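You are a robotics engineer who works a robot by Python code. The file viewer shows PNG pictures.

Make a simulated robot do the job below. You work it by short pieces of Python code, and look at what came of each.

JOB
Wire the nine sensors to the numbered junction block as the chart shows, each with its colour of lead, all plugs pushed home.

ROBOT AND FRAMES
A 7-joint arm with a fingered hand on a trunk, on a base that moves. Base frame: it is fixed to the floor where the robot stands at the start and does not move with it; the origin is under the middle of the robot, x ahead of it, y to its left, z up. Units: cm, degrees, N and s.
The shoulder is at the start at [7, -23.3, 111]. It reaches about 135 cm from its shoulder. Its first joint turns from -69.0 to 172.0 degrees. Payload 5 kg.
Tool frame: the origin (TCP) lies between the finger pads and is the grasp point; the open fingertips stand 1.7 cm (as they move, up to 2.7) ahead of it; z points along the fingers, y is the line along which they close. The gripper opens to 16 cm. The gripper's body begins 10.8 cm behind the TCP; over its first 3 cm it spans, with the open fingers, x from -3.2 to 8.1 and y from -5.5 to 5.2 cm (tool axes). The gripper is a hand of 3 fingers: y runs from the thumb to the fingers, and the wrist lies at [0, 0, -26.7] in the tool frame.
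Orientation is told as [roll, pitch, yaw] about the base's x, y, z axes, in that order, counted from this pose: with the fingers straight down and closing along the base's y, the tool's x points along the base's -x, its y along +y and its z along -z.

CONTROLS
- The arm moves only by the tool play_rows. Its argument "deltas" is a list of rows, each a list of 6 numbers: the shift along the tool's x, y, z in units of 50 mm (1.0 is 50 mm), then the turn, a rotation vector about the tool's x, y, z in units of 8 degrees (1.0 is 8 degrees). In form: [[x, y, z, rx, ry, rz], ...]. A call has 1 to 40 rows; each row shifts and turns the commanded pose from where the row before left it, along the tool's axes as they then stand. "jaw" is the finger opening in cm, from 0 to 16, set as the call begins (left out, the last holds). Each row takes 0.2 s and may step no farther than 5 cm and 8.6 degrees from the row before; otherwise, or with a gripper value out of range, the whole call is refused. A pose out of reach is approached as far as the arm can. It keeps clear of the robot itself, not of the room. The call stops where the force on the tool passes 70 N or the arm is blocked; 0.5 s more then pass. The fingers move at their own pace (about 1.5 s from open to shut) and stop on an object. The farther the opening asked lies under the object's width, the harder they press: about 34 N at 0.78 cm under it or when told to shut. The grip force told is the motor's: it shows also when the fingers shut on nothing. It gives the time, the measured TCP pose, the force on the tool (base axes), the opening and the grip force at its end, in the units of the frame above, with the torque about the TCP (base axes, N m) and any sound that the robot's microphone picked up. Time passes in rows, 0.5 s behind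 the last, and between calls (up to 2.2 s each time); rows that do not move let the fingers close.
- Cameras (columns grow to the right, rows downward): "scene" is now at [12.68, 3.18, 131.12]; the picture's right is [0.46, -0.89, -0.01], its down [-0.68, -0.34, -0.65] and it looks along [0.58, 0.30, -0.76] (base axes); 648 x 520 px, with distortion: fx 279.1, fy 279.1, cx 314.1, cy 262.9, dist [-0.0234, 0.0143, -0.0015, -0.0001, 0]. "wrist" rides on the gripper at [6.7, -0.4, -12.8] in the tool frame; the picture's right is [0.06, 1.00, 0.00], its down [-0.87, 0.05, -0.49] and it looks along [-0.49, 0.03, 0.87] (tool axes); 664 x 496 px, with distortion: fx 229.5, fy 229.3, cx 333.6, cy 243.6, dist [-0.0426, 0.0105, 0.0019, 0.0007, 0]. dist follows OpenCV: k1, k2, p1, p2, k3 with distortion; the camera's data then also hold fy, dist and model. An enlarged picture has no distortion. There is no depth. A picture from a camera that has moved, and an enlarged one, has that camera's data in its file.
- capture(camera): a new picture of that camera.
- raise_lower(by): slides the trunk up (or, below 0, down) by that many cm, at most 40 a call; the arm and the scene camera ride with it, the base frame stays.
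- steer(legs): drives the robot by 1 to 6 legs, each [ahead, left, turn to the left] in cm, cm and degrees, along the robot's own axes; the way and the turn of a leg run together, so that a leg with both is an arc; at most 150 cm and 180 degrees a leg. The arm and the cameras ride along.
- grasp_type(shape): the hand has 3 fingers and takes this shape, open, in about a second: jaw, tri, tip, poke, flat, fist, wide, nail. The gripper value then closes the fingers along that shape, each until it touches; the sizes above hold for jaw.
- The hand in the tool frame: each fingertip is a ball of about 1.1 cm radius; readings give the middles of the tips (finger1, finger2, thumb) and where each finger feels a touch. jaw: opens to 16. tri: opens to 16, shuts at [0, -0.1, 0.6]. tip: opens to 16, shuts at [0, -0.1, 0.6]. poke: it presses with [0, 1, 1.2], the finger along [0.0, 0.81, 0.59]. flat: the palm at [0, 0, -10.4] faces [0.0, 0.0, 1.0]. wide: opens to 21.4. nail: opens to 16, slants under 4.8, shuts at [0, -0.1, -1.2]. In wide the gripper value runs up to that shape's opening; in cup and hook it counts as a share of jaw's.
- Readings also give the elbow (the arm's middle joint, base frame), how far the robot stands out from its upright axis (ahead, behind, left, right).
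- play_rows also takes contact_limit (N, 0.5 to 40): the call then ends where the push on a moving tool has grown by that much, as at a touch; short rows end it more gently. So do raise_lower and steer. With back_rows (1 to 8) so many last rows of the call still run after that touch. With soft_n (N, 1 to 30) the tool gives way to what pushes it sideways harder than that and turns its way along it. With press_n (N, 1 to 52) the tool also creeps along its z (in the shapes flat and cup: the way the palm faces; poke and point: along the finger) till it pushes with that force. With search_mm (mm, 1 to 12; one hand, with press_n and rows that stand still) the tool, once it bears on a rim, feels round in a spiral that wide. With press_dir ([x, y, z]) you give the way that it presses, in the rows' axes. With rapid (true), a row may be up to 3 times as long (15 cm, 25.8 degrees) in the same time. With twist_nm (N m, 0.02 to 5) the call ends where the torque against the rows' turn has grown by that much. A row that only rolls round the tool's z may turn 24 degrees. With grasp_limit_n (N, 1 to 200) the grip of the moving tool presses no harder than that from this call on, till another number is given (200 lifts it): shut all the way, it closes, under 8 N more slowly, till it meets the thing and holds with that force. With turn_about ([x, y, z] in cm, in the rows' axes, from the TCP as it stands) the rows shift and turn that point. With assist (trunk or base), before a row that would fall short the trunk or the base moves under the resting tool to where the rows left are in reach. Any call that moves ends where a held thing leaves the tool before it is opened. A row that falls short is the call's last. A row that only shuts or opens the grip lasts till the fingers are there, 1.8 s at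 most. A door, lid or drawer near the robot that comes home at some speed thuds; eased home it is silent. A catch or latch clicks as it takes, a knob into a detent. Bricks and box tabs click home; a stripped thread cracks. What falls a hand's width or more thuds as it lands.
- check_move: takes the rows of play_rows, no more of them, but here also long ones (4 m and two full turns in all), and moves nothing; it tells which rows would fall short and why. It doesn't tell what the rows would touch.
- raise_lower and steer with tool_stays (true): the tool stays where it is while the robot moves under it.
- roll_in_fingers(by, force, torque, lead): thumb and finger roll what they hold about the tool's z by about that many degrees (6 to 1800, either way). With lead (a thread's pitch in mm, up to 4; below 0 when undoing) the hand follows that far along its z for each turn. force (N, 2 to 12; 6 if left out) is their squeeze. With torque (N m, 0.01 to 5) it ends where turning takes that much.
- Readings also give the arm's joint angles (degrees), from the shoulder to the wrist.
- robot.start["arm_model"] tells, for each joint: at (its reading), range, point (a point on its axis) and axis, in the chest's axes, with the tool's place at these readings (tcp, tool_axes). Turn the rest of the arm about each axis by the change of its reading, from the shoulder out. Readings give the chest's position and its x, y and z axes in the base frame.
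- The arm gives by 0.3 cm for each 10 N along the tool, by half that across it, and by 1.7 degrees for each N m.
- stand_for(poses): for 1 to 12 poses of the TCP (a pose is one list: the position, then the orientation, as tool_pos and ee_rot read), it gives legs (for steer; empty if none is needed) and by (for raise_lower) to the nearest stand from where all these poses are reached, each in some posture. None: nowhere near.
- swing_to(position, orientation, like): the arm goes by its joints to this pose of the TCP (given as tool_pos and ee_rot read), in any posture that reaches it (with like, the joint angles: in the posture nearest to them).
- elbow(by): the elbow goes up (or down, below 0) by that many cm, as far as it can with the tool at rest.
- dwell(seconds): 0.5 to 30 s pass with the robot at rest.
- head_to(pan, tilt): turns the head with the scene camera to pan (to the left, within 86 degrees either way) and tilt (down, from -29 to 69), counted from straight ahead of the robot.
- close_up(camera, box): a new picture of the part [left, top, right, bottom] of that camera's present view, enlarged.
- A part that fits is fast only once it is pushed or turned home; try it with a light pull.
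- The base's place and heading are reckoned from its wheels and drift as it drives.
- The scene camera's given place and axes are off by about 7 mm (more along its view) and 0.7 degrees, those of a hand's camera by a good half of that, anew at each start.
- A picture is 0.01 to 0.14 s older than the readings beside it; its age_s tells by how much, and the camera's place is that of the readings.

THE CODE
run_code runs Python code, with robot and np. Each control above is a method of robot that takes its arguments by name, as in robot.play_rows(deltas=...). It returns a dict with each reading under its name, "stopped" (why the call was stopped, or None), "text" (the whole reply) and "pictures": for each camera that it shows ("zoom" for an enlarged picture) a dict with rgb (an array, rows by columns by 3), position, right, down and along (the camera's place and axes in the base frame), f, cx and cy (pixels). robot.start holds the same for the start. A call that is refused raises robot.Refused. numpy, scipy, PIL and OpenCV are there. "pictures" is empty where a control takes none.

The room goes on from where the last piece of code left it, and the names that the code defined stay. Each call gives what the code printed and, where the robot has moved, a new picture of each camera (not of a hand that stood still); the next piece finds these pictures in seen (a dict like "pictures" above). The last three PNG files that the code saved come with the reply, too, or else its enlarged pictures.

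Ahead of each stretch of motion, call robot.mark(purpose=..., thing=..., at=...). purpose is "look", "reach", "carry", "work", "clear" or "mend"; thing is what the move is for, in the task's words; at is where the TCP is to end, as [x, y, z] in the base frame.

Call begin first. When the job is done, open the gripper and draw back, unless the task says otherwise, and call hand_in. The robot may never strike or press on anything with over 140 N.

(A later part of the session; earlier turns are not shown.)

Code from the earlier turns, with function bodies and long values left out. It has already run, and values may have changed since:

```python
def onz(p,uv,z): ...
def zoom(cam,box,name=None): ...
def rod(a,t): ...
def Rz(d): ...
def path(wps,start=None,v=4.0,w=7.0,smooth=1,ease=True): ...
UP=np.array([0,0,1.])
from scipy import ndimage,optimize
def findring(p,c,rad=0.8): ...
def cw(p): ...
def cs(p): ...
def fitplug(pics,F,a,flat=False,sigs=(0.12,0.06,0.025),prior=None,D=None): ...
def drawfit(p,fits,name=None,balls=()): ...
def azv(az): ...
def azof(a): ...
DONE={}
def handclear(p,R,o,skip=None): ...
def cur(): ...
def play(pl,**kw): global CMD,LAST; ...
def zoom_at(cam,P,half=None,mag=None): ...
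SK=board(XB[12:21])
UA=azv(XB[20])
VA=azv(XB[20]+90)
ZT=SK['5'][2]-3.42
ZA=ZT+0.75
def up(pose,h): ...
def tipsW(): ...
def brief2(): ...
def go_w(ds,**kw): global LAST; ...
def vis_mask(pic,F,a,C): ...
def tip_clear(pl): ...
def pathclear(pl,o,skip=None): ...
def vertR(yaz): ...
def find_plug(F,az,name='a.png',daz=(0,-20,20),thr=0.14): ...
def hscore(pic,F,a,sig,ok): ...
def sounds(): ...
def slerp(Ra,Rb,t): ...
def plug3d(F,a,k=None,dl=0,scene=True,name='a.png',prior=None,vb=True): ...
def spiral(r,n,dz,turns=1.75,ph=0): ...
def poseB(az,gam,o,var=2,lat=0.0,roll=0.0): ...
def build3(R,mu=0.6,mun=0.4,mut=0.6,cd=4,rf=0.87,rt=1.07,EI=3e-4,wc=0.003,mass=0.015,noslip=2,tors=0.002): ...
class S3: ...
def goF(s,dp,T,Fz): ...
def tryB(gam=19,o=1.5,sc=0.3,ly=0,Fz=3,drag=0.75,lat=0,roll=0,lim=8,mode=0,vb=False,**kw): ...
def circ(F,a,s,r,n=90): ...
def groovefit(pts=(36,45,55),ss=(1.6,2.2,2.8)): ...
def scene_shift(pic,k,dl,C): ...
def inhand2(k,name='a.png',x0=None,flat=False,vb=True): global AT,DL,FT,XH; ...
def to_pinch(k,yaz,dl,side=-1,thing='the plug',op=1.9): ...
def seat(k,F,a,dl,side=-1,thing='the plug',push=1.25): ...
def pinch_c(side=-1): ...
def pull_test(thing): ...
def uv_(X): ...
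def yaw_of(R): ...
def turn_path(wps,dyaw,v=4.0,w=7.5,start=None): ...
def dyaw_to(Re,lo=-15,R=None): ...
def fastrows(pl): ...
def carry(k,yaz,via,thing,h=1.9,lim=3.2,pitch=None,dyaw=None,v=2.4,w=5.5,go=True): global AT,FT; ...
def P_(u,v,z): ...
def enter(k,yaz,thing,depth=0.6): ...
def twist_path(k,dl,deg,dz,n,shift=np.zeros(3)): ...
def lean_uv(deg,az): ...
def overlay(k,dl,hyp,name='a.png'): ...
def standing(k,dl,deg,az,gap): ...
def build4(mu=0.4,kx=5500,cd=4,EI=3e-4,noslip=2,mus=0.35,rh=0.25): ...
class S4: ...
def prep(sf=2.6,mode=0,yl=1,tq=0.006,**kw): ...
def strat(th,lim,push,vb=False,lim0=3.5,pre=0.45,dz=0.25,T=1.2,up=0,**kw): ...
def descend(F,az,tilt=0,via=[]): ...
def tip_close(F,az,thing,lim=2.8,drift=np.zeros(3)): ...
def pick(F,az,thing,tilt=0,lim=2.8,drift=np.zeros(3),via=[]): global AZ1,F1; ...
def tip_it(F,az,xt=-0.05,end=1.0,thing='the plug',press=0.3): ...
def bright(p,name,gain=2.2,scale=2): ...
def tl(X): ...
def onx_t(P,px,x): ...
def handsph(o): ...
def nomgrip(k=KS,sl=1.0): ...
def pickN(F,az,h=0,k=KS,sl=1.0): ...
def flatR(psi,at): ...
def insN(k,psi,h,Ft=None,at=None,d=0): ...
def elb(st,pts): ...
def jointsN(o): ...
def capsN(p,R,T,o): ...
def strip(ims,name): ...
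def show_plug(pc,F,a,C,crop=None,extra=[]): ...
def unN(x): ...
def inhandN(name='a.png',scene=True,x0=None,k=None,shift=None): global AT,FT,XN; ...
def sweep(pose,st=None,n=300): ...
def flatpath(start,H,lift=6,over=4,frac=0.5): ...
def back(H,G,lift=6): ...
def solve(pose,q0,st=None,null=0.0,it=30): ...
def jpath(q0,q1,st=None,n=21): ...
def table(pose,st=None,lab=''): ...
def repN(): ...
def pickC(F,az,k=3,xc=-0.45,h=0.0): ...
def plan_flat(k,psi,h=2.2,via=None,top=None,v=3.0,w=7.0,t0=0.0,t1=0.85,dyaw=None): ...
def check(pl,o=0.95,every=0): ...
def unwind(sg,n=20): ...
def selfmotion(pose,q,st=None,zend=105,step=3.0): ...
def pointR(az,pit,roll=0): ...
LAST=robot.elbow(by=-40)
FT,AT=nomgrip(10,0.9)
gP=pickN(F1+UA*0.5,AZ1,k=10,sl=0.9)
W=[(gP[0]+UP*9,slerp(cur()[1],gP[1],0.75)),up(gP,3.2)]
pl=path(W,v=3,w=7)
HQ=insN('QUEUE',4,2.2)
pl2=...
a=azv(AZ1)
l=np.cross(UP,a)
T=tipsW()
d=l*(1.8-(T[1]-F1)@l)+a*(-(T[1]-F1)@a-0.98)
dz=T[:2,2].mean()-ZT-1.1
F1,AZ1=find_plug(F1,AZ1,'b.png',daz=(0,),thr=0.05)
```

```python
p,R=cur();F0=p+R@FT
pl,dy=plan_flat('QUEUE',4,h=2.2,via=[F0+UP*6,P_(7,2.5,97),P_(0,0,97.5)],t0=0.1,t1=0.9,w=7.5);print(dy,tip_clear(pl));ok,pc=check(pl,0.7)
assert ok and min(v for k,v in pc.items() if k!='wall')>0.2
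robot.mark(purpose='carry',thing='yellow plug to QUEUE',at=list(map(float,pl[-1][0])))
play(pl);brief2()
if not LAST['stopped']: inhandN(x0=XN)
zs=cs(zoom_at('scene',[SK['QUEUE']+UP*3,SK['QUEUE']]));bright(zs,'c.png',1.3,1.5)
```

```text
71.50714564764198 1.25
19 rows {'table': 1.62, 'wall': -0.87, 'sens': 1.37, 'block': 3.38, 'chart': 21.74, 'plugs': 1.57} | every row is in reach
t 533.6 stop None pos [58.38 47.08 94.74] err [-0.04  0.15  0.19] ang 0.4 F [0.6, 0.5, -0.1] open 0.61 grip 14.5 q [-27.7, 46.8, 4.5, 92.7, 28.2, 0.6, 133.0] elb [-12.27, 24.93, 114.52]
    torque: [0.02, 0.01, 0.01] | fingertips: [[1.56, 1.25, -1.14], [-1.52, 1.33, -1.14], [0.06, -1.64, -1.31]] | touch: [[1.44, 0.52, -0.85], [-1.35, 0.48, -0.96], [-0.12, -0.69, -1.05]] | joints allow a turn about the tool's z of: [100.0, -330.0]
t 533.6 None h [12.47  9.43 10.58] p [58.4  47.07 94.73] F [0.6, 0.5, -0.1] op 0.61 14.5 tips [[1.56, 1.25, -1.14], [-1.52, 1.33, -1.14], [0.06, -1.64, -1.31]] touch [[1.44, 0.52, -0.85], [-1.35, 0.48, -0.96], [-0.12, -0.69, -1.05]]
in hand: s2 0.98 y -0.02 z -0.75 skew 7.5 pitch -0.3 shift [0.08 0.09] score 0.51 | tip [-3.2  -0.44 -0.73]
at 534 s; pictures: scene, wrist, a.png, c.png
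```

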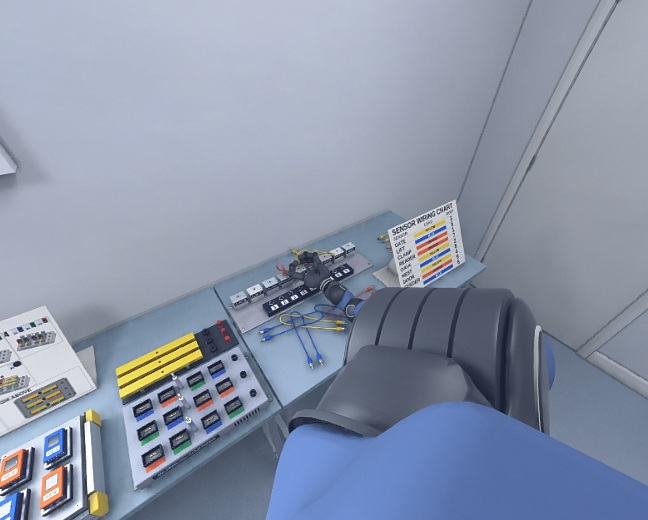

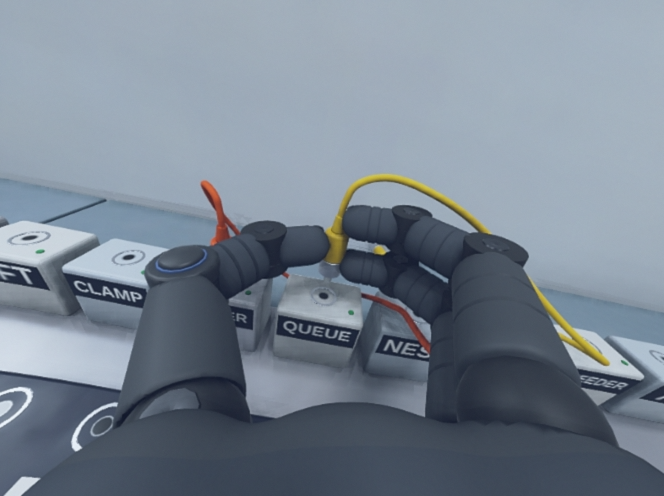

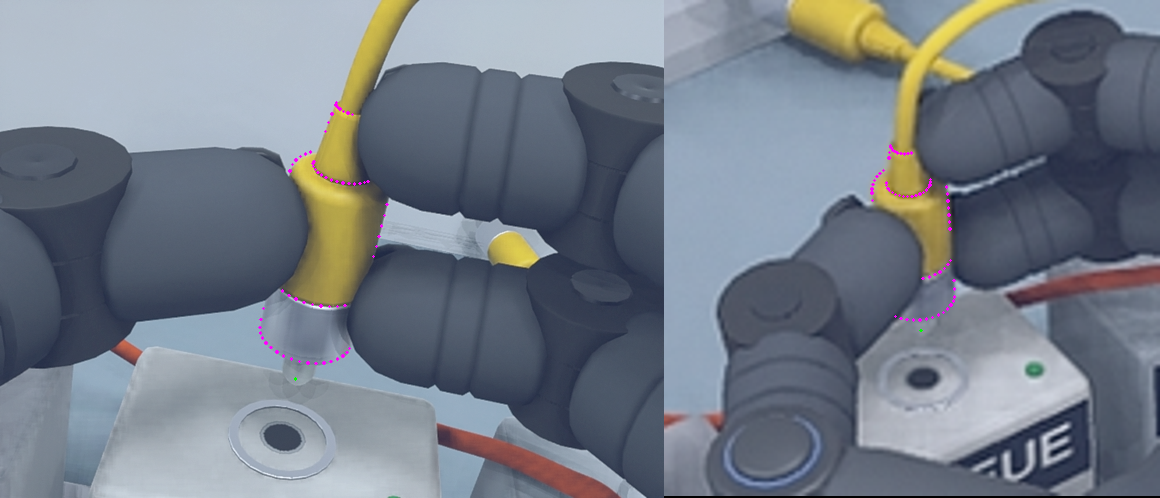

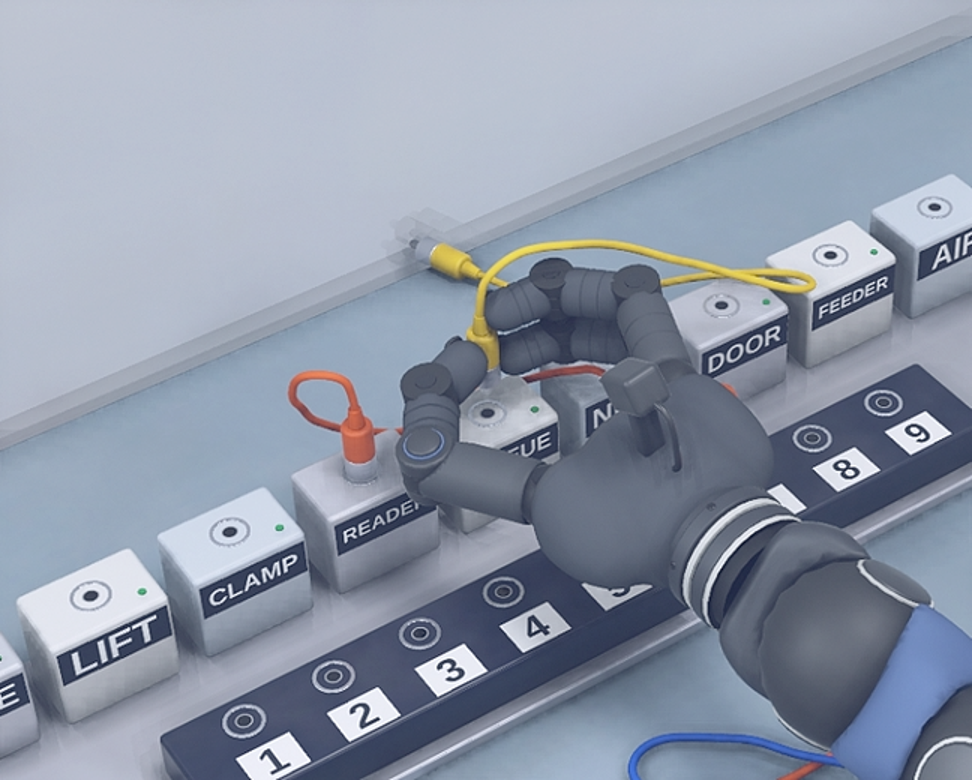

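```python
def aimN(k,name='a.png',x0=None,free=False):
    global FT,AT,XN,SOCK
    p,R=cur();T=np.array(LAST['fingertips']);C=capsN(p,R,T,max(LAST['opening'],0.8));x0=XN if x0 is None else x0
    pts=[SK[k]-UP*0.6,p+R@np.array([2.5,0,-0.8])];pics=[cw(zoom_at('wrist',pts,mag=6)),cs(zoom_at('scene',pts))]
    rw=findring(pics[0],SK[k],0.5);rs=findring(pics[1],SK[k],0.5);cw_,cs_=rw[0],rs[0];ew=cw_-np.array(pics[0]['position']);ew/=np.linalg.norm(ew)
    print('rings',(cw_-SK[k])[:2].round(2),int(rw[2]),(cs_-SK[k])[:2].round(2),int(rs[2]))
    use=rs[2]>600
    def world(x,i):
        Ft,at=unN(x);return p+R@Ft+((cs_-cw_-x[5]*ew) if i else 0),R@at
    def pri(x): return (0.05 if free else 0.8)*(x[2]+0.76)**2+(0.00005 if free else 0.0004)*x[4]**2+0.25*x[5]**2
    sc=np.array([1,1,1,16,16,1.]);n=2 if use else 1
    def opt(x,sig):
        ok=[vis_mask(pc,*world(x,i),C) for i,pc in enumerate(pics)]
        f=lambda y:-sum(hscore(pics[i],*world(x+y*sc,i),sig,ok[i]) for i in range(n))+pri(x+y*sc)
        so=optimize.minimize(f,np.zeros(6),method='Nelder-Mead',options=dict(initial_simplex=np.vstack([np.zeros(6),np.eye(6)*sig*1.2]),xatol=3e-3,fatol=1e-4,maxfev=400));return x+so.x*sc,-so.fun
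    x=np.r_[x0[:5],0.]
    for sig in (0.12,0.06,0.04,0.03): x,s_=opt(x,sig)
    FT,AT=unN(x);XN=x;SOCK=cw_+x[5]*ew;F,a=world(x,0);tip=F+a*0.95-SOCK
    print('s2 %.2f y %.2f z %.2f skew %.1f pitch %.1f lam %.2f score %.2f'%(*x,s_),'| tip-socket u,v,z',np.round([tip@UA,tip@VA,tip[2]],2),'lean u,v',np.degrees([-a@UA,-a@VA]).round(1))
    strip([show_plug(pc,*world(x,i),C,crop=70 if i else None,extra=[(cs_ if i else cw_)]) for i,pc in enumerate(pics)],name);return tip
tip=aimN('QUEUE');print(handclear(cur()[0]-tip-UP*0.87,cur()[1],0.7))
```

```text
rings [0.18 0.15] 4011 [-0.03  0.06] 1579
s2 1.01 y -0.02 z -0.69 skew 7.6 pitch 0.3 lam -0.08 score 0.50 | tip-socket u,v,z [-0.12  0.02  1.41] lean u,v [1.2 0.4]
{'table': 3.87, 'wall': 16.87, 'sens': 0.27, 'block': 1.32, 'chart': 22.14, 'plugs': 1.06}
at 534 s; pictures: a.png
```

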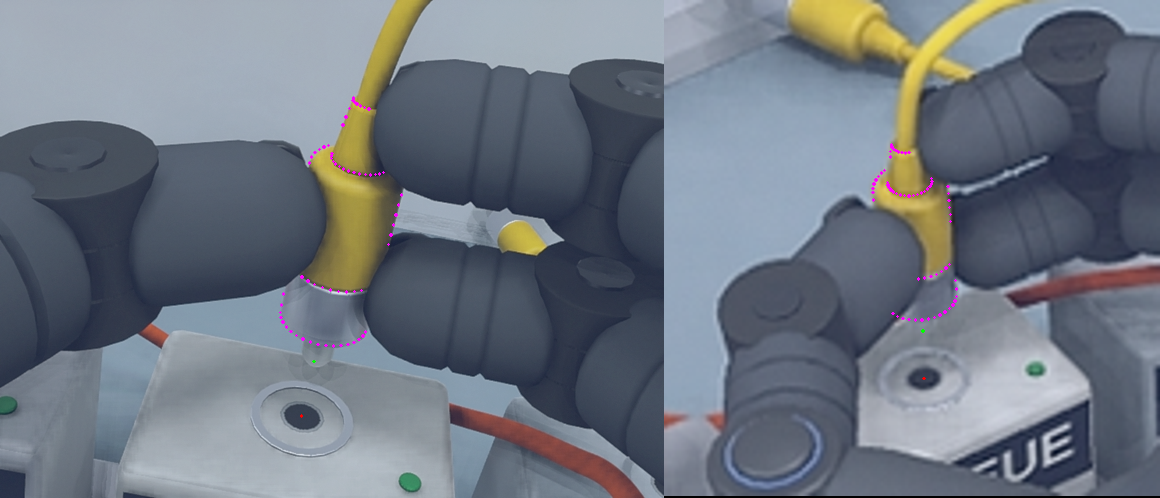

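```python
robot.mark(purpose='work',thing='yellow plug into QUEUE',at=list(map(float,cur()[0]-tip-UP*0.87)))
lat=-tip*[1,1,0];go_w([lat-UP*(tip[2]-0.2)*0.55,-UP*(tip[2]-0.2)*0.45,-UP*0.2,-UP*0.2,-UP*0.17,-UP*0.15,0*UP,0*UP],contact_limit=7);brief2();print(sounds())
tip=aimN('QUEUE')
```

```text
t 535.8 None h [10.7   7.66  8.81] p [58.49 46.95 92.95] F [-0.23, 0.8, 6.17] op 0.55 15.1 tips [[1.56, 1.25, -1.14], [-1.52, 1.33, -1.14], [0.06, -1.64, -1.31]] touch [[1.45, 0.56, -0.91], [-1.37, 0.49, -0.86], [-0.07, -0.7, -1.02]]
[]
rings [ 0.15 -0.48] 1256 [-0.39 -0.04] 193
s2 0.96 y -0.02 z -0.71 skew 7.6 pitch -0.6 lam 0.01 score 0.37 | tip-socket u,v,z [-0.    0.51 -0.24] lean u,v [0.3 0.5]
at 536 s; pictures: scene, wrist, a.png
```

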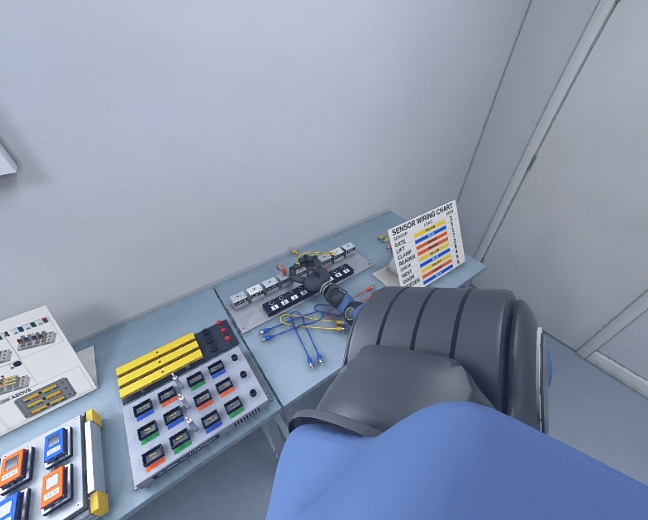

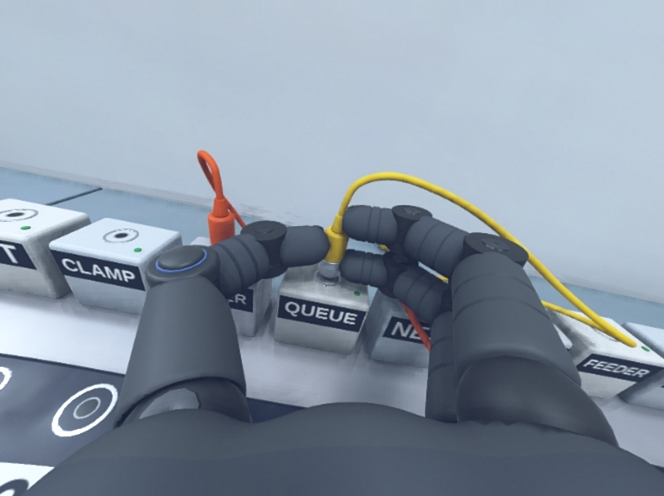

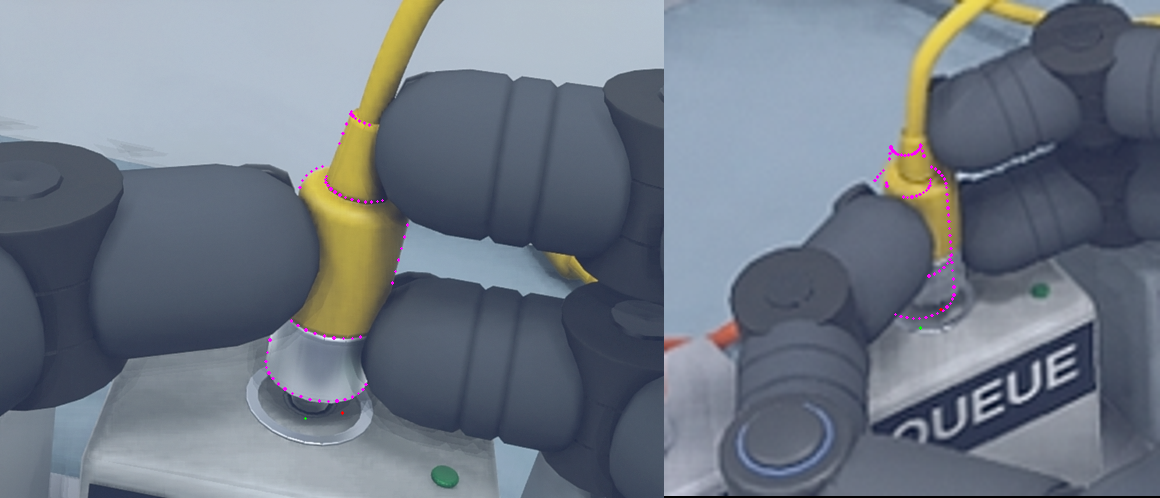

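```python
z0=cur()[0][2]
go_w([0*UP]+[-UP*0.17]*5+[0*UP]*2,grasp_limit_n=28,contact_limit=14);brief2();print(sounds(),'down',z0-cur()[0][2])
zz=zoom('wrist',[283,215,393,298]);bright(zz,'a.png',1.2,1.2)
```

```text
t 537.6 None h [10.08  7.15  8.22] p [58.6  46.88 92.42] F [-2.04, 2.0, 12.56] op 0.39 28.0 tips [[1.49, 1.16, -1.15], [-1.48, 1.16, -1.23], [-0.02, -1.52, -1.37]] touch [[1.42, 0.34, -0.77], [-1.41, 0.48, -1.0], [-0.19, -0.71, -0.89]]
['heard: snap'] down 0.5417083138622729
at 538 s; pictures: scene, wrist, a.png
```

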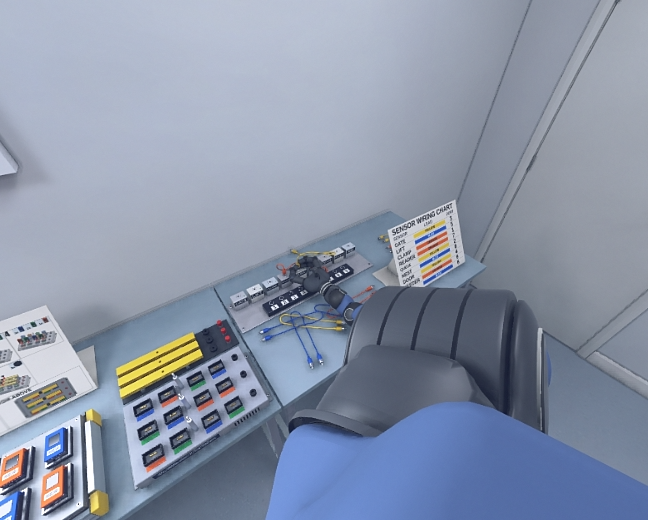

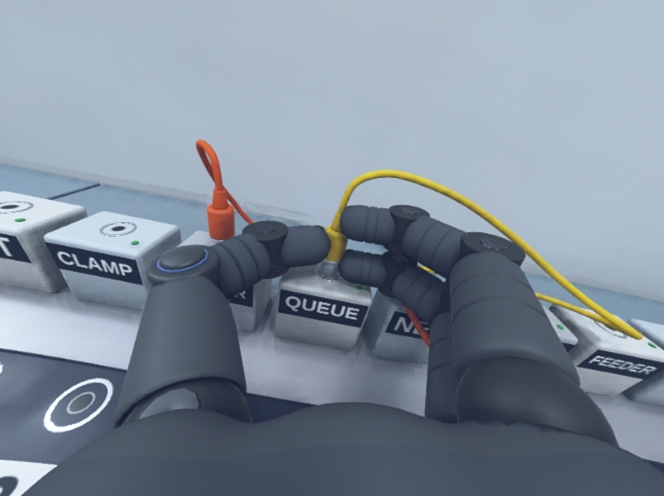

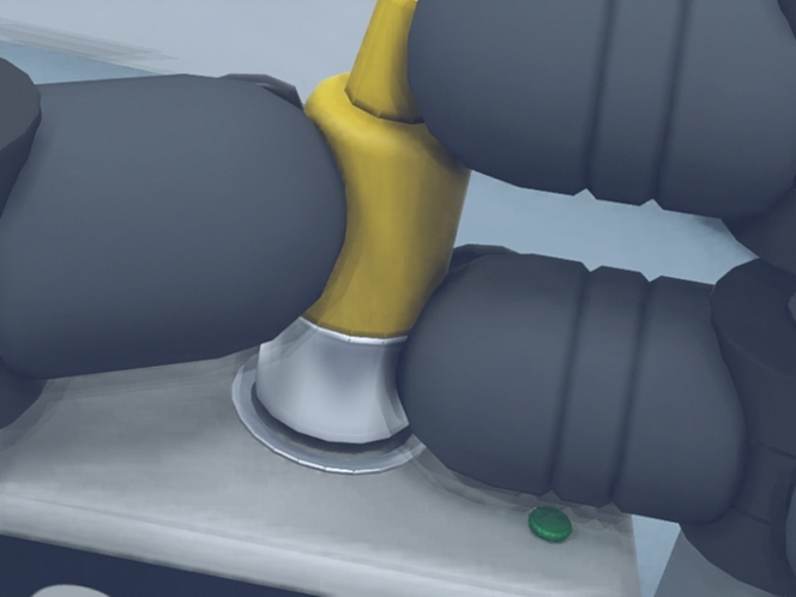

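```python
def pullN(thing):
    f=LAST.get('mean force',LAST['ft_force']);u=max(f[2],0)*0.036+0.33;p=cur()[0];lat=np.array([f[0],f[1],0])*0.025
    robot.mark(purpose='work',thing='light pull on '+thing,at=list(map(float,p+UP*0.1)))
    go_w([UP*u*0.55+lat,UP*u*0.45,0*UP,0*UP]);q=cur()[0];f=LAST.get('mean force',LAST['ft_force']);print('pull',f,'rose',round(q[2]-p[2],2),LAST['stopped'],sounds());return f[2]
pullN('the yellow plug in QUEUE')
zz=zoom('wrist',[283,215,393,298]);bright(zz,'a.png',1.2,1.0)
zs=cs(zoom_at('scene',[P_(18,10,ZT),P_(-4,-26,90)]));bright(zs,'c.png',1.2,1.6)
```

```text
pull [0.96, 0.0, -3.4] rose 0.06 None []
at 544 s; pictures: scene, wrist, a.png, c.png
```

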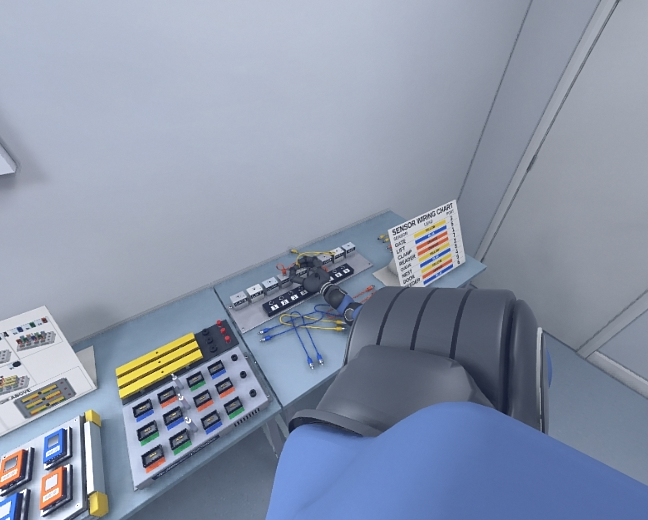

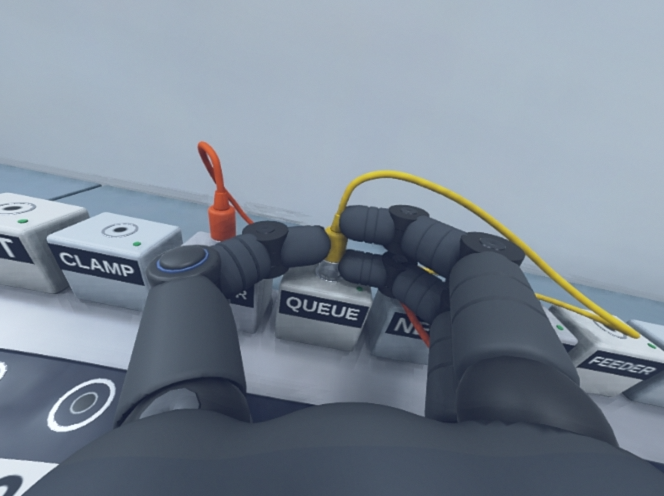

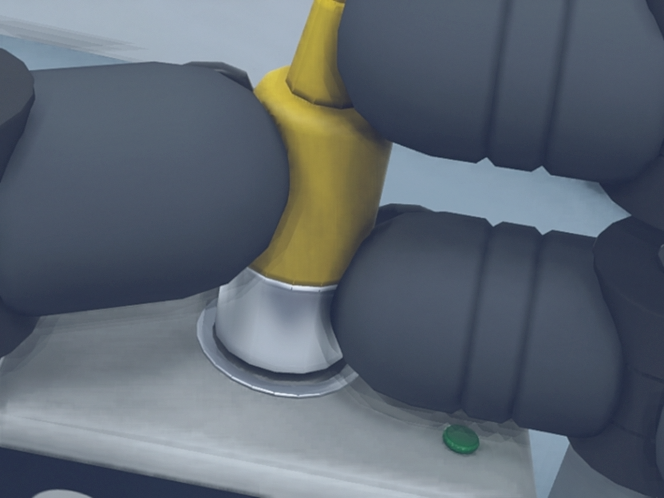

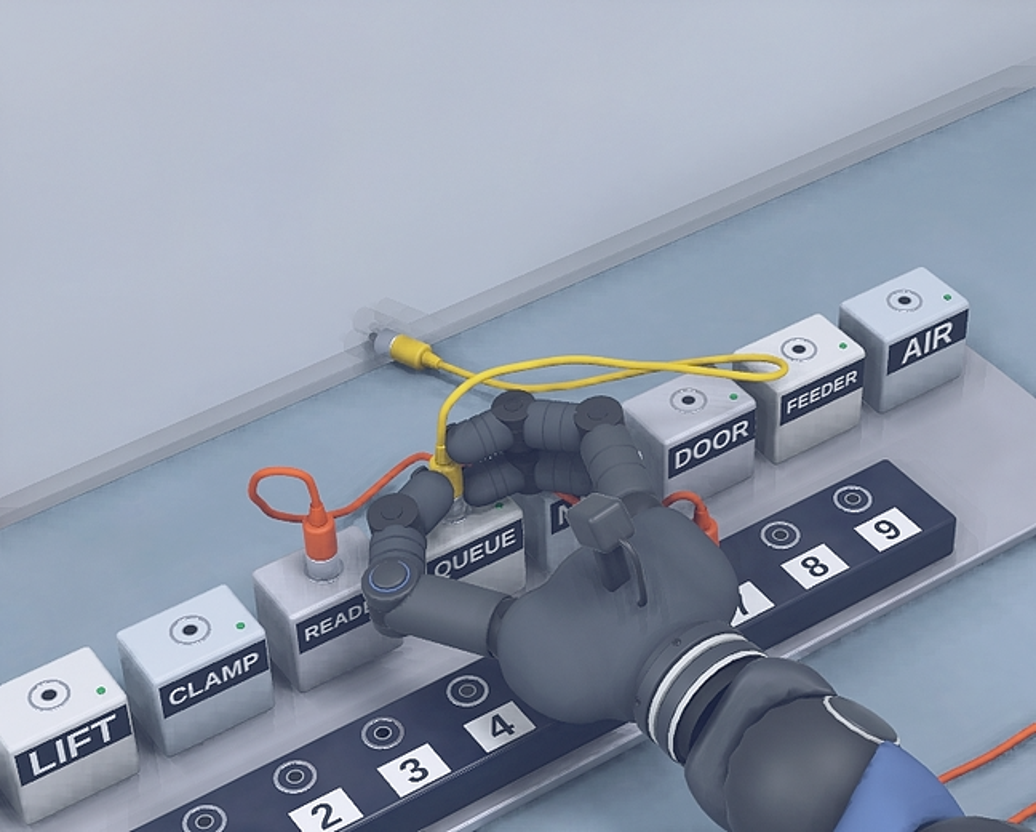

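```python
DONE['QUEUE']='y'
def find_scene(F,az,name='a.png',daz=(0,-20,20),z=None):
    z=ZA if z is None else z
    pz=cs(zoom_at('scene',[np.array(F)+azv(az)*2,np.array(F)-azv(az)*5]));best=None
    for d in daz:
        c=np.array([F[0],F[1],z])-azv(az)*2+azv(az+d)*2
        o=fitplug([pz],c,azv(az+d),flat=True,sigs=(0.4,0.2,0.1,0.06))
        if best is None or o[2]>best[2]: best=o
    F,a,sc=best;print('plug',F,'az %.1f score %.2f uv'%(azof(a),sc),uv_(F))
    if name: drawfit(pz,[(F,a)],name)
    return F,azof(a),pz
f=onz(zs,(381/1.6,342/1.6),ZA);t=onz(zs,(436/1.6,361/1.6),ZA);print(f,azof(f-t))
FB,AB,pz=find_scene(f,azof(f-t))
for px in [(470,379),(500,386),(530,388),(570,385)]: print(uv_(onz(zs,np.array(px)/1.6,ZT+0.3)))
for s_ in (4.5,5.5,6.5,7.5):
    for k in (0,-20,-35): print(s_,k,handclear(*pickN(FB-azv(AB)*(s_-2.2),AB+k,k=0),1.5))
```

```text
[77.06 42.21 84.75] 33.67919822173586
plug [77.26 42.06 84.75] az 29.2 score 0.25 uv [18.8 -7.1]
[13.6 -9.5]
[ 12.1 -10.5]
[ 11.1 -11.7]
[ 10.  -13.6]
4.5 0 {'table': 0.08, 'wall': -1.82, 'sens': 7.17, 'block': 15.77, 'chart': 33.26, 'plugs': 9.27}
4.5 -20 {'table': 0.08, 'wall': -1.64, 'sens': 6.86, 'block': 15.09, 'chart': 34.22, 'plugs': 9.6}
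4.5 -35 {'table': 0.08, 'wall': -1.7, 'sens': 6.94, 'block': 15.19, 'chart': 35.23, 'plugs': 8.11}
5.5 0 {'table': 0.08, 'wall': -0.9, 'sens': 6.24, 'block': 15.0, 'chart': 32.34, 'plugs': 8.54}
5.5 -20 {'table': 0.08, 'wall': -0.72, 'sens': 6.33, 'block': 14.33, 'chart': 33.32, 'plugs': 9.34}
5.5 -35 {'table': 0.08, 'wall': -0.78, 'sens': 6.39, 'block': 14.43, 'chart': 34.24, 'plugs': 7.69}
6.5 0 {'table': 0.08, 'wall': 0.03, 'sens': 5.31, 'block': 14.15, 'chart': 31.42, 'plugs': 7.87}
6.5 -20 {'table': 0.08, 'wall': 0.21, 'sens': 5.87, 'block': 13.6, 'chart': 32.42, 'plugs': 8.9}
6.5 -35 {'table': 0.08, 'wall': 0.15, 'sens': 5.92, 'block': 13.69, 'chart': 33.26, 'plugs': 7.37}
7.5 0 {'table': 0.08, 'wall': 0.95, 'sens': 4.39, 'block': 13.24, 'chart': 30.51, 'plugs': 7.25}
7.5 -20 {'table': 0.08, 'wall': 1.13, 'sens': 5.5, 'block': 12.88, 'chart': 31.52, 'plugs': 8.12}
7.5 -35 {'table': 0.08, 'wall': 1.07, 'sens': 5.54, 'block': 12.97, 'chart': 32.27, 'plugs': 7.14}
at 546 s; pictures: a.png
```

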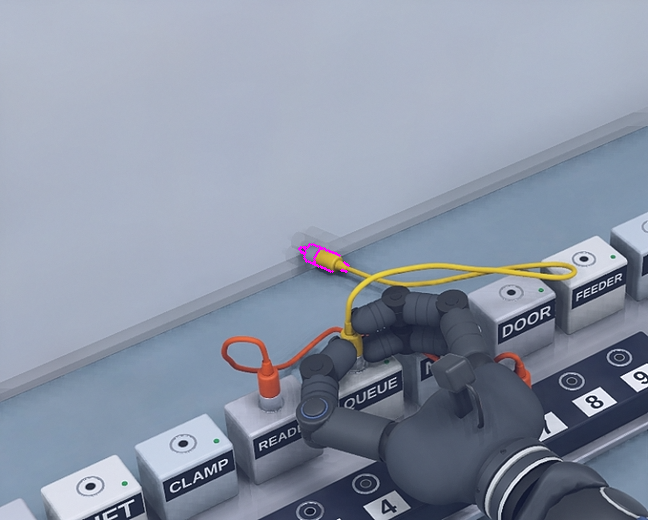

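```python
def bestq(pose,st=None,pos=True,n=250):
    sw,m,cl,q,pts=sweep(pose,st,n);ok=(sw>100)&(sw<260)&((q[:,6]>0) if pos else True)&(q[:,1]<90)
    if not ok.any(): return None
    i=np.where(ok)[0][np.minimum(m,(cl-5)*3)[ok].argmax()];return int(m[i]),int(cl[i]),int(sw[i]),q[i].round(0),pts[i,3].round(0)
def hookpose(c,yaw,tilt=0,h=0.15):
    R=rod(VA,np.radians(-tilt))@vertR(yaw);p=np.array([c[0],c[1],ZT-0.16+h]);p=p-R@np.array([0,0,-0.16])*[1,1,0]
    S=np.array([[sx,sy,-0.16] for sx,sy in ((2,2),(-2,2),(0.7,-2),(-0.7,-2),(2,4.4),(-2,4.4))])@R.T;p[2]=ZT+h-S[:,2].min();return p,R
c=FB-azv(AB)*5.8
for yaw in (120,135,150,165):
    for tilt in (0,8):
        g=hookpose(c,yaw,tilt);print(yaw,tilt,g[1][:,2].round(2),handclear(*g,2.0)['wall'],bestq(g))
for az in (60,75,90,105): print(az,bestq(pickN(P_(11.5,-2,ZA),az)))
```

```text
120 0 [ 0.  0. -1.] -0.9 (5, 38, 202, array([ 58.,  36.,  44.,  13.,  56., -64., 166.]), array([ 31.,  57., 129.]))
120 8 [ 0.14  0.02 -0.99] 0.67 (20, 35, 209, array([ 52.,  29.,  54.,  33.,  63., -64., 152.]), array([ 28.,  61., 122.]))
135 0 [ 0.  0. -1.] -1.68 (16, 38, 195, array([ 54.,  34.,  39.,  19.,  53., -71., 155.]), array([ 29.,  58., 125.]))
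135 8 [ 0.14  0.02 -0.99] -0.86 (25, 35, 200, array([ 47.,  28.,  47.,  37.,  57., -72., 146.]), array([ 26.,  61., 119.]))
150 0 [ 0.  0. -1.] -2.94 (23, 37, 189, array([ 49.,  33.,  36.,  25.,  47., -78., 147.]), array([ 28.,  58., 122.]))
150 8 [ 0.14  0.02 -0.99] -2.1 (32, 35, 194, array([ 44.,  28.,  43.,  40.,  51., -77., 139.]), array([ 25.,  60., 117.]))
165 0 [ 0.  0. -1.] -3.81 (28, 36, 184, array([ 45.,  33.,  33.,  31.,  37., -83., 143.]), array([ 26.,  57., 119.]))
165 8 [ 0.14  0.02 -0.99] -2.97 (33, 35, 190, array([ 41.,  28.,  41.,  43.,  42., -81., 134.]), array([ 23.,  59., 115.]))
60 (23, 38, 181, array([ 41.,  28.,  30.,  41.,  60., -88., 132.]), array([ 23.,  60., 115.]))
75 (26, 39, 181, array([ 41.,  28.,  30.,  41.,  56., -88., 120.]), array([ 23.,  60., 115.]))
90 (27, 39, 182, array([ 42.,  28.,  31.,  40.,  54., -87., 107.]), array([ 24.,  60., 116.]))
105 (28, 40, 183, array([ 43.,  29.,  31.,  38.,  54., -86.,  92.]), array([ 25.,  60., 117.]))
at 546 s; pictures: none, as the robot has not moved
```

```python
def bez(C,t):
    from scipy.interpolate import BSpline
    n=len(C);kk=min(3,n-1);return BSpline(np.r_[[0]*kk,np.linspace(0,1,n-kk+1),[1]*kk],np.array(C,float),kk)(t)
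def plan_to(G,via,dyaw=None,t0=0.12,t1=0.9,ty=None,v=3.5,w=8.0,start=None):
    p,R=start or cur();C=[p]+list(via)+[G[0]];dy=(azof(G[1][:,1])-azof(R[:,1])+180)%360-180 if dyaw is None else dyaw;Rb=Rz(-dy)@G[1];W=[];ty=ty or (t0,t1)
    for t in np.linspace(0,1,33)[1:]:
        u=np.clip((t-t0)/(t1-t0),0,1);uy=np.clip((t-ty[0])/(ty[1]-ty[0]),0,1);W.append((bez(C,t),Rz(dy*uy)@slerp(R,Rb,u)))
    return path(W,v=v,w=w,smooth=0,start=(p,R))
def release_rows(back=2.6):
    p,R=cur();z=R[:,2]*[1,1,0];return [(p,R),(p+UP*0.02,R),(p+UP*0.15-z*0.2,R),(p+UP*0.6-z*1.3,R),(p+UP*1.8-z*back,R)]
gH=hookpose(FB-azv(AB)*4.1,124,8);print(handclear(*gH,2.4),bestq(gH))
pl0=release_rows();s0=pl0[-1]
pl=pl0+plan_to(up(gH,3.0),[s0[0]+UP*9-UA*1,P_(6,-6,104),gH[0]+UP*11-UA*2],start=s0,t0=0.15,t1=0.93,ty=(0.15,0.85))[1:]
ok,pc=check(pl,2.4,every=4);print(pathclear(pl[5:],2.4))
```

```text
{'table': 0.44, 'wall': -1.35, 'sens': 6.54, 'block': 14.93, 'chart': 32.1, 'plugs': 8.57} (22, 37, 214, array([ 55.,  30.,  57.,  27.,  62., -58., 148.]), array([ 29.,  61., 124.]))
32 rows {'table': 3.44, 'wall': -2.39, 'sens': 0.42, 'block': 1.35, 'chart': 21.29, 'plugs': 0.62} | every row is in reach
0 [58.4 47.  92.5] [-26.  45.   4.  89.  27.   3. 132.] e0.0 elb [-12.  26. 112.] ([48.5, 26.8, 26.6, 27.0], 27.2)
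4 [55.9 46.5 94.3] [-30.  43.   8.  94.  25.   2. 130.] e0.0 elb [-15.  25. 113.] ([51.2, 27.3, 26.6, 26.6], 29.8)
8 [ 57.1  45.4 101.4] [-29.  42.  15. 106.  23. -22. 126.] e0.0 elb [-16.  26. 112.] ([51.3, 32.2, 31.6, 30.5], 28.5)
12 [ 59.5  44.2 102.6] [ -9.  36.   8. 106.  46. -58. 104.] e0.0 elb [ -7.  37. 105.] ([44.3, 39.7, 40.6, 34.6], 23.7)
16 [ 62.5  42.9 102.2] [ 23.  18.  18.  87.  84. -53.  54.] e2.9 elb [ 10.  63. 102.] ([53.5, 51.7, 46.6, 37.8], 16.6)
20 [ 65.5  41.7 100.8] [ 57.   7.  60.  66.  80. -15.  53.] e0.0 elb [ 26.  83. 121.] ([69.6, 56.9, 48.8, 39.8], 8.8)
24 [68.3 40.8 98.5] [77. 20. 92. 44. 76. 12. 74.] e0.0 elb [ 34.  73. 138.] ([64.3, 52.1, 47.7, 40.3], 2.8)
28 [70.7 40.3 95.2] [ 83.  32. 119.  34.  69.  25.  94.] e0.0 elb [ 35.  62. 143.] ([56.9, 43.7, 43.3, 39.7], 2.5)
32 [73.7 40.1 87.5] [ 78.  34. 124.  35.  60.  10.  99.] e0.0 elb [ 34.  60. 139.] ([53.0, 36.6, 36.7, 37.3], 3.4)
{'table': 3.44, 'wall': -2.39, 'sens': 3.99, 'block': 5.07, 'chart': 21.29, 'plugs': 2.85}
at 549 s; pictures: scene, wrist
```

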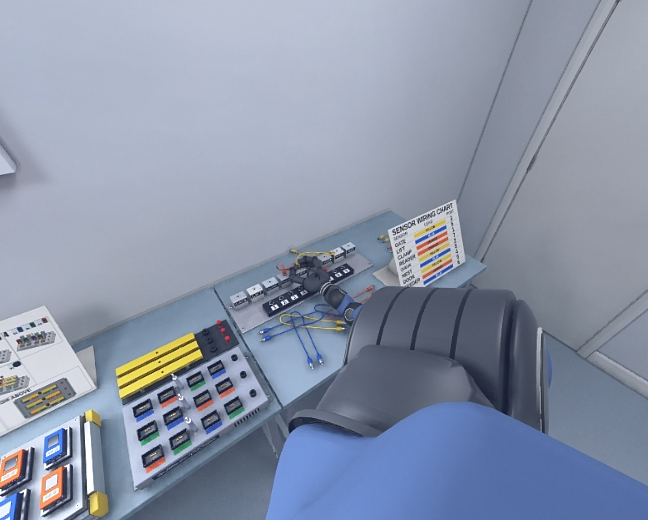

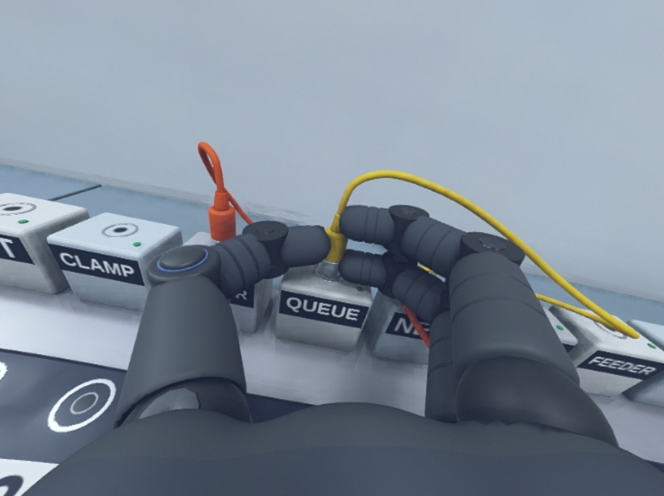

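```python
def swingtwist(R0,R1,u,ur,turn=0):
    z0,z1=R0[:,2],R1[:,2];ax=np.cross(z0,z1);n=np.linalg.norm(ax);an=np.arctan2(n,z0@z1);ax=ax/n if n>1e-6 else UP
    M=(rod(ax,an)@R0).T@R1;ro=np.degrees(np.arctan2(M[1,0],M[0,0]))+360*turn
    return rod(ax,an*u)@R0@Rz(ro*ur)
def plan_to(G,via,t0=0.12,t1=0.9,ty=None,v=3.5,w=8.0,start=None,turn=0,pt=np.zeros(3)):
    p,R=start or cur();C=[p+R@pt]+list(via)+[G[0]+G[1]@pt];W=[];ty=ty or (t0,t1)
    for t in np.linspace(0,1,33)[1:]:
        u=np.clip((t-t0)/(t1-t0),0,1);uy=np.clip((t-ty[0])/(ty[1]-ty[0]),0,1);Rt=swingtwist(R,G[1],u,uy,turn);W.append((bez(C,t)-Rt@pt,Rt))
    return path(W,v=v,w=w,smooth=0,start=(p,R))
for ty in ((0.15,0.85),(0.3,0.95),(0.2,0.97)):
    pl=pl0+plan_to(up(gH,3.0),[s0[0]+UP*9-UA*1,P_(8,-6,103),gH[0]+UP*9-UA*2],start=s0,t0=0.15,t1=0.9,ty=ty)[1:]
    ok,pc=check(pl,2.4,every=5)
```

```text
31 rows {'table': 3.44, 'wall': -1.35, 'sens': 0.42, 'block': 1.35, 'chart': 18.87, 'plugs': 0.62} | every row is in reach
0 [58.4 47.  92.5] [-26.  45.   4.  89.  27.   3. 132.] e0.0 elb [-12.  26. 112.] ([48.5, 26.8, 26.6, 27.0], 27.2)
5 [55.8 46.5 96. ] [-31.  43.  10.  96.  24.   1. 130.] e0.0 elb [-16.  25. 113.] ([51.7, 27.4, 26.6, 26.6], 29.9)
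10 [ 58.9  44.9 101.9] [-30.  41.  28. 103.  -4. -15. 159.] e0.0 elb [-16.  25. 113.] ([51.7, 25.4, 24.9, 25.2], 26.7)
15 [ 62.8  43.2 101.6] [  8.  18.  59.  97. -58. -46. 172.] e0.3 elb [-2. 55. 98.] ([50.8, 21.1, 21.1, 23.9], 21.8)
20 [66.7 41.7 99.4] [ 35.   9.  75.  89. -37. -82. 160.] e0.0 elb [ 14.  73. 106.] ([61.2, 25.2, 24.9, 25.5], 16.2)
25 [69.7 40.7 96. ] [ 32.  18.  53.  77.  19. -89. 162.] e0.0 elb [ 16.  65. 107.] ([53.6, 32.4, 29.9, 29.9], 10.6)
30 [73.1 40.  89.1] [ 46.  29.  39.  41.  58. -81. 161.] e0.0 elb [ 26.  60. 119.] ([47.7, 39.1, 37.1, 37.1], 4.0)
31 [73.7 40.1 87.5] [ 49.  29.  43.  36.  58. -75. 159.] e0.0 elb [ 27.  61. 120.] ([48.2, 39.5, 37.3, 37.3], 3.4)
32 rows {'table': 3.44, 'wall': -1.35, 'sens': 0.42, 'block': 1.35, 'chart': 18.86, 'plugs': 0.62} | every row is in reach
0 [58.4 47.  92.5] [-26.  45.   4.  89.  27.   3. 132.] e0.0 elb [-12.  26. 112.] ([48.5, 26.8, 26.6, 27.0], 27.2)
5 [55.8 46.5 96. ] [-31.  43.  10.  96.  24.   1. 130.] e0.0 elb [-16.  25. 113.] ([51.7, 27.4, 26.6, 26.6], 29.9)
10 [ 60.8  44.  102.1] [-32.  50.  27. 102. -10. -21. 154.] e0.0 elb [-12.  22. 118.] ([50.1, 23.5, 23.4, 24.3], 24.3)
15 [ 64.6  42.5 100.8] [  1.  30.  47.  93. -56. -44. 172.] e0.2 elb [ -2.  43. 103.] ([43.8, 19.4, 19.4, 24.2], 19.3)
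20 [67.8 41.3 98.3] [ 31.  15.  68.  84. -46. -83. 160.] e0.0 elb [ 14.  66. 105.] ([55.5, 22.9, 22.9, 26.8], 14.2)
25 [70.5 40.4 94.8] [ 31.  21.  51.  73.   5. -90. 161.] e0.0 elb [ 16.  62. 107.] ([50.9, 30.9, 30.8, 31.5], 9.1)
30 [72.6 40.  90.5] [ 42.  30.  35.  47.  51. -88. 161.] e0.0 elb [ 24.  59. 116.] ([46.8, 37.8, 36.9, 36.8], 4.5)
32 [73.7 40.1 87.5] [ 48.  29.  43.  36.  58. -75. 159.] e0.0 elb [ 27.  61. 120.] ([48.2, 39.5, 37.3, 37.3], 3.4)
31 rows {'table': 3.44, 'wall': -1.44, 'sens': 0.42, 'block': 1.35, 'chart': 18.86, 'plugs': 0.62} | every row is in reach
0 [58.4 47.  92.5] [-26.  45.   4.  89.  27.   3. 132.] e0.0 elb [-12.  26. 112.] ([48.5, 26.8, 26.6, 27.0], 27.2)
5 [55.8 46.5 96. ] [-31.  43.  10.  96.  24.   1. 130.] e0.0 elb [-16.  25. 113.] ([51.7, 27.4, 26.6, 26.6], 29.9)
10 [ 59.6  44.5 102.1] [-31.  45.  27. 103.  -6. -18. 157.] e0.0 elb [-14.  24. 115.] ([51.1, 24.6, 24.4, 24.8], 25.8)
15 [ 64.   42.8 101.2] [  6.  23.  54.  94. -58. -47. 172.] e0.2 elb [ -2.  49. 100.] ([47.0, 19.7, 19.7, 24.0], 20.2)
20 [67.8 41.3 98.4] [ 32.  14.  69.  85. -38. -84. 160.] e0.0 elb [ 14.  68. 105.] ([56.8, 24.1, 24.1, 26.8], 14.3)
25 [70.8 40.4 94.3] [ 32.  22.  48.  71.  14. -91. 162.] e0.0 elb [ 17.  61. 108.] ([50.0, 32.4, 32.0, 32.3], 8.4)
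30 [73.2 40.  88.8] [ 46.  29.  39.  41.  56. -81. 161.] e0.0 elb [ 26.  60. 119.] ([47.7, 38.9, 37.1, 37.1], 3.9)
31 [73.7 40.1 87.5] [ 48.  29.  43.  36.  58. -75. 159.] e0.0 elb [ 27.  61. 120.] ([48.2, 39.5, 37.3, 37.3], 3.4)
at 553 s; pictures: scene, wrist
```

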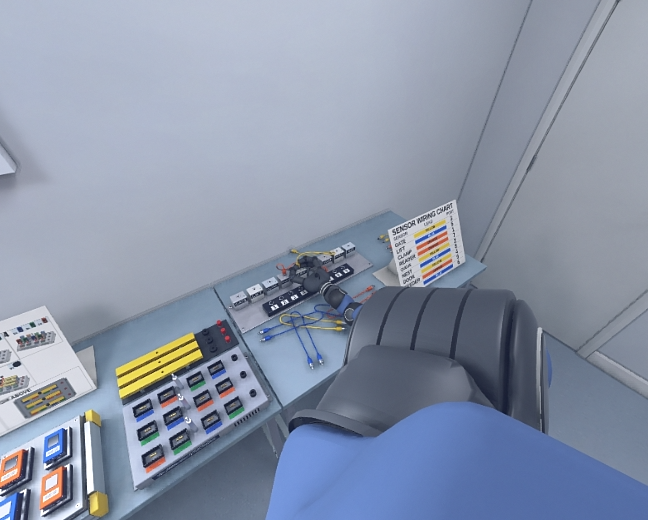

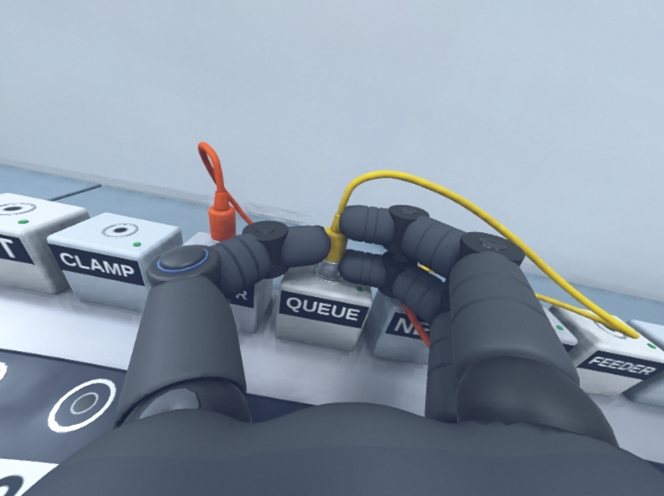

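```python
pl0=release_rows();s0=pl0[-1]
pl=pl0+plan_to(up(gH,3.2),[s0[0]+UP*11-UA*1,P_(8,-6,107),gH[0]+UP*9-UA*2.5],start=s0,t0=0.15,t1=0.9,ty=(0.3,0.95))[1:]
ok,pc=check(pl,2.4);assert ok
robot.mark(purpose='clear',thing='yellow plug in QUEUE',at=list(map(float,s0[0])))
play(pl0,jaw=2.5,grasp_limit_n=200)
robot.mark(purpose='reach',thing='the other plug of the yellow lead, at the back edge',at=list(map(float,gH[0])))
play([cur()]+pl[5:],contact_limit=None) if False else play([cur()]+pl[5:])
brief2();FB,AB=find_plug(FB,AB,'a.png',thr=0.1);F1,AZ1=FB,AB;repN()
```

```text
32 rows {'table': 3.64, 'wall': -1.35, 'sens': 0.43, 'block': 1.36, 'chart': 19.56, 'plugs': 0.61} | every row is in reach
t 559.2 stop None pos [55.92 46.62 94.47] err [0.05 0.09 0.18] ang 0.2 F [0.0, 0.0, -0.2] open 2.62 grip 0.1 q [-30.7, 45.6, 6.3, 94.9, 28.4, 1.0, 132.2] elb [-14.74, 24.53, 114.24]
    torque: [0.03, -0.01, 0.04] | fingertips: [[1.48, 2.37, -1.27], [-1.49, 2.29, -1.19], [0.01, -2.5, -1.4]] | joints allow a turn about the tool's z of: [100.0, -320.0]
t 565.7 stop None pos [73.88 39.89 87.62] err [ 0.18 -0.18 -0.09] ang 0.4 F [-0.8, -0.2, -0.1] open 2.59 grip 0.0 q [42.4, 28.8, 38.1, 44.7, 48.3, -83.8, 170.8] elb [24.01, 59.97, 116.56]
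    torque: [-0.01, 0.01, -0.03] | fingertips: [[1.48, 2.37, -1.27], [-1.49, 2.29, -1.19], [0.01, -2.5, -1.4]] | joints allow a turn about the tool's z of: [90.0, -360.0]
t 565.7 None h [4.54 4.84 5.17] p [73.88 39.89 87.62] F [-0.8, -0.2, -0.1] op 2.59 0.0 tips [[1.48, 2.37, -1.27], [-1.49, 2.29, -1.19], [0.01, -2.5, -1.4]] touch None
plug [77.35 41.89 84.75] az 25.9 score 0.24 u 18.9
lateral [ 1.89  2.25 -2.7 ] s [5.96 3.02 3.84] h [4.54 4.84 5.17] skew 8.1
at 566 s; pictures: scene, wrist, a.png
```

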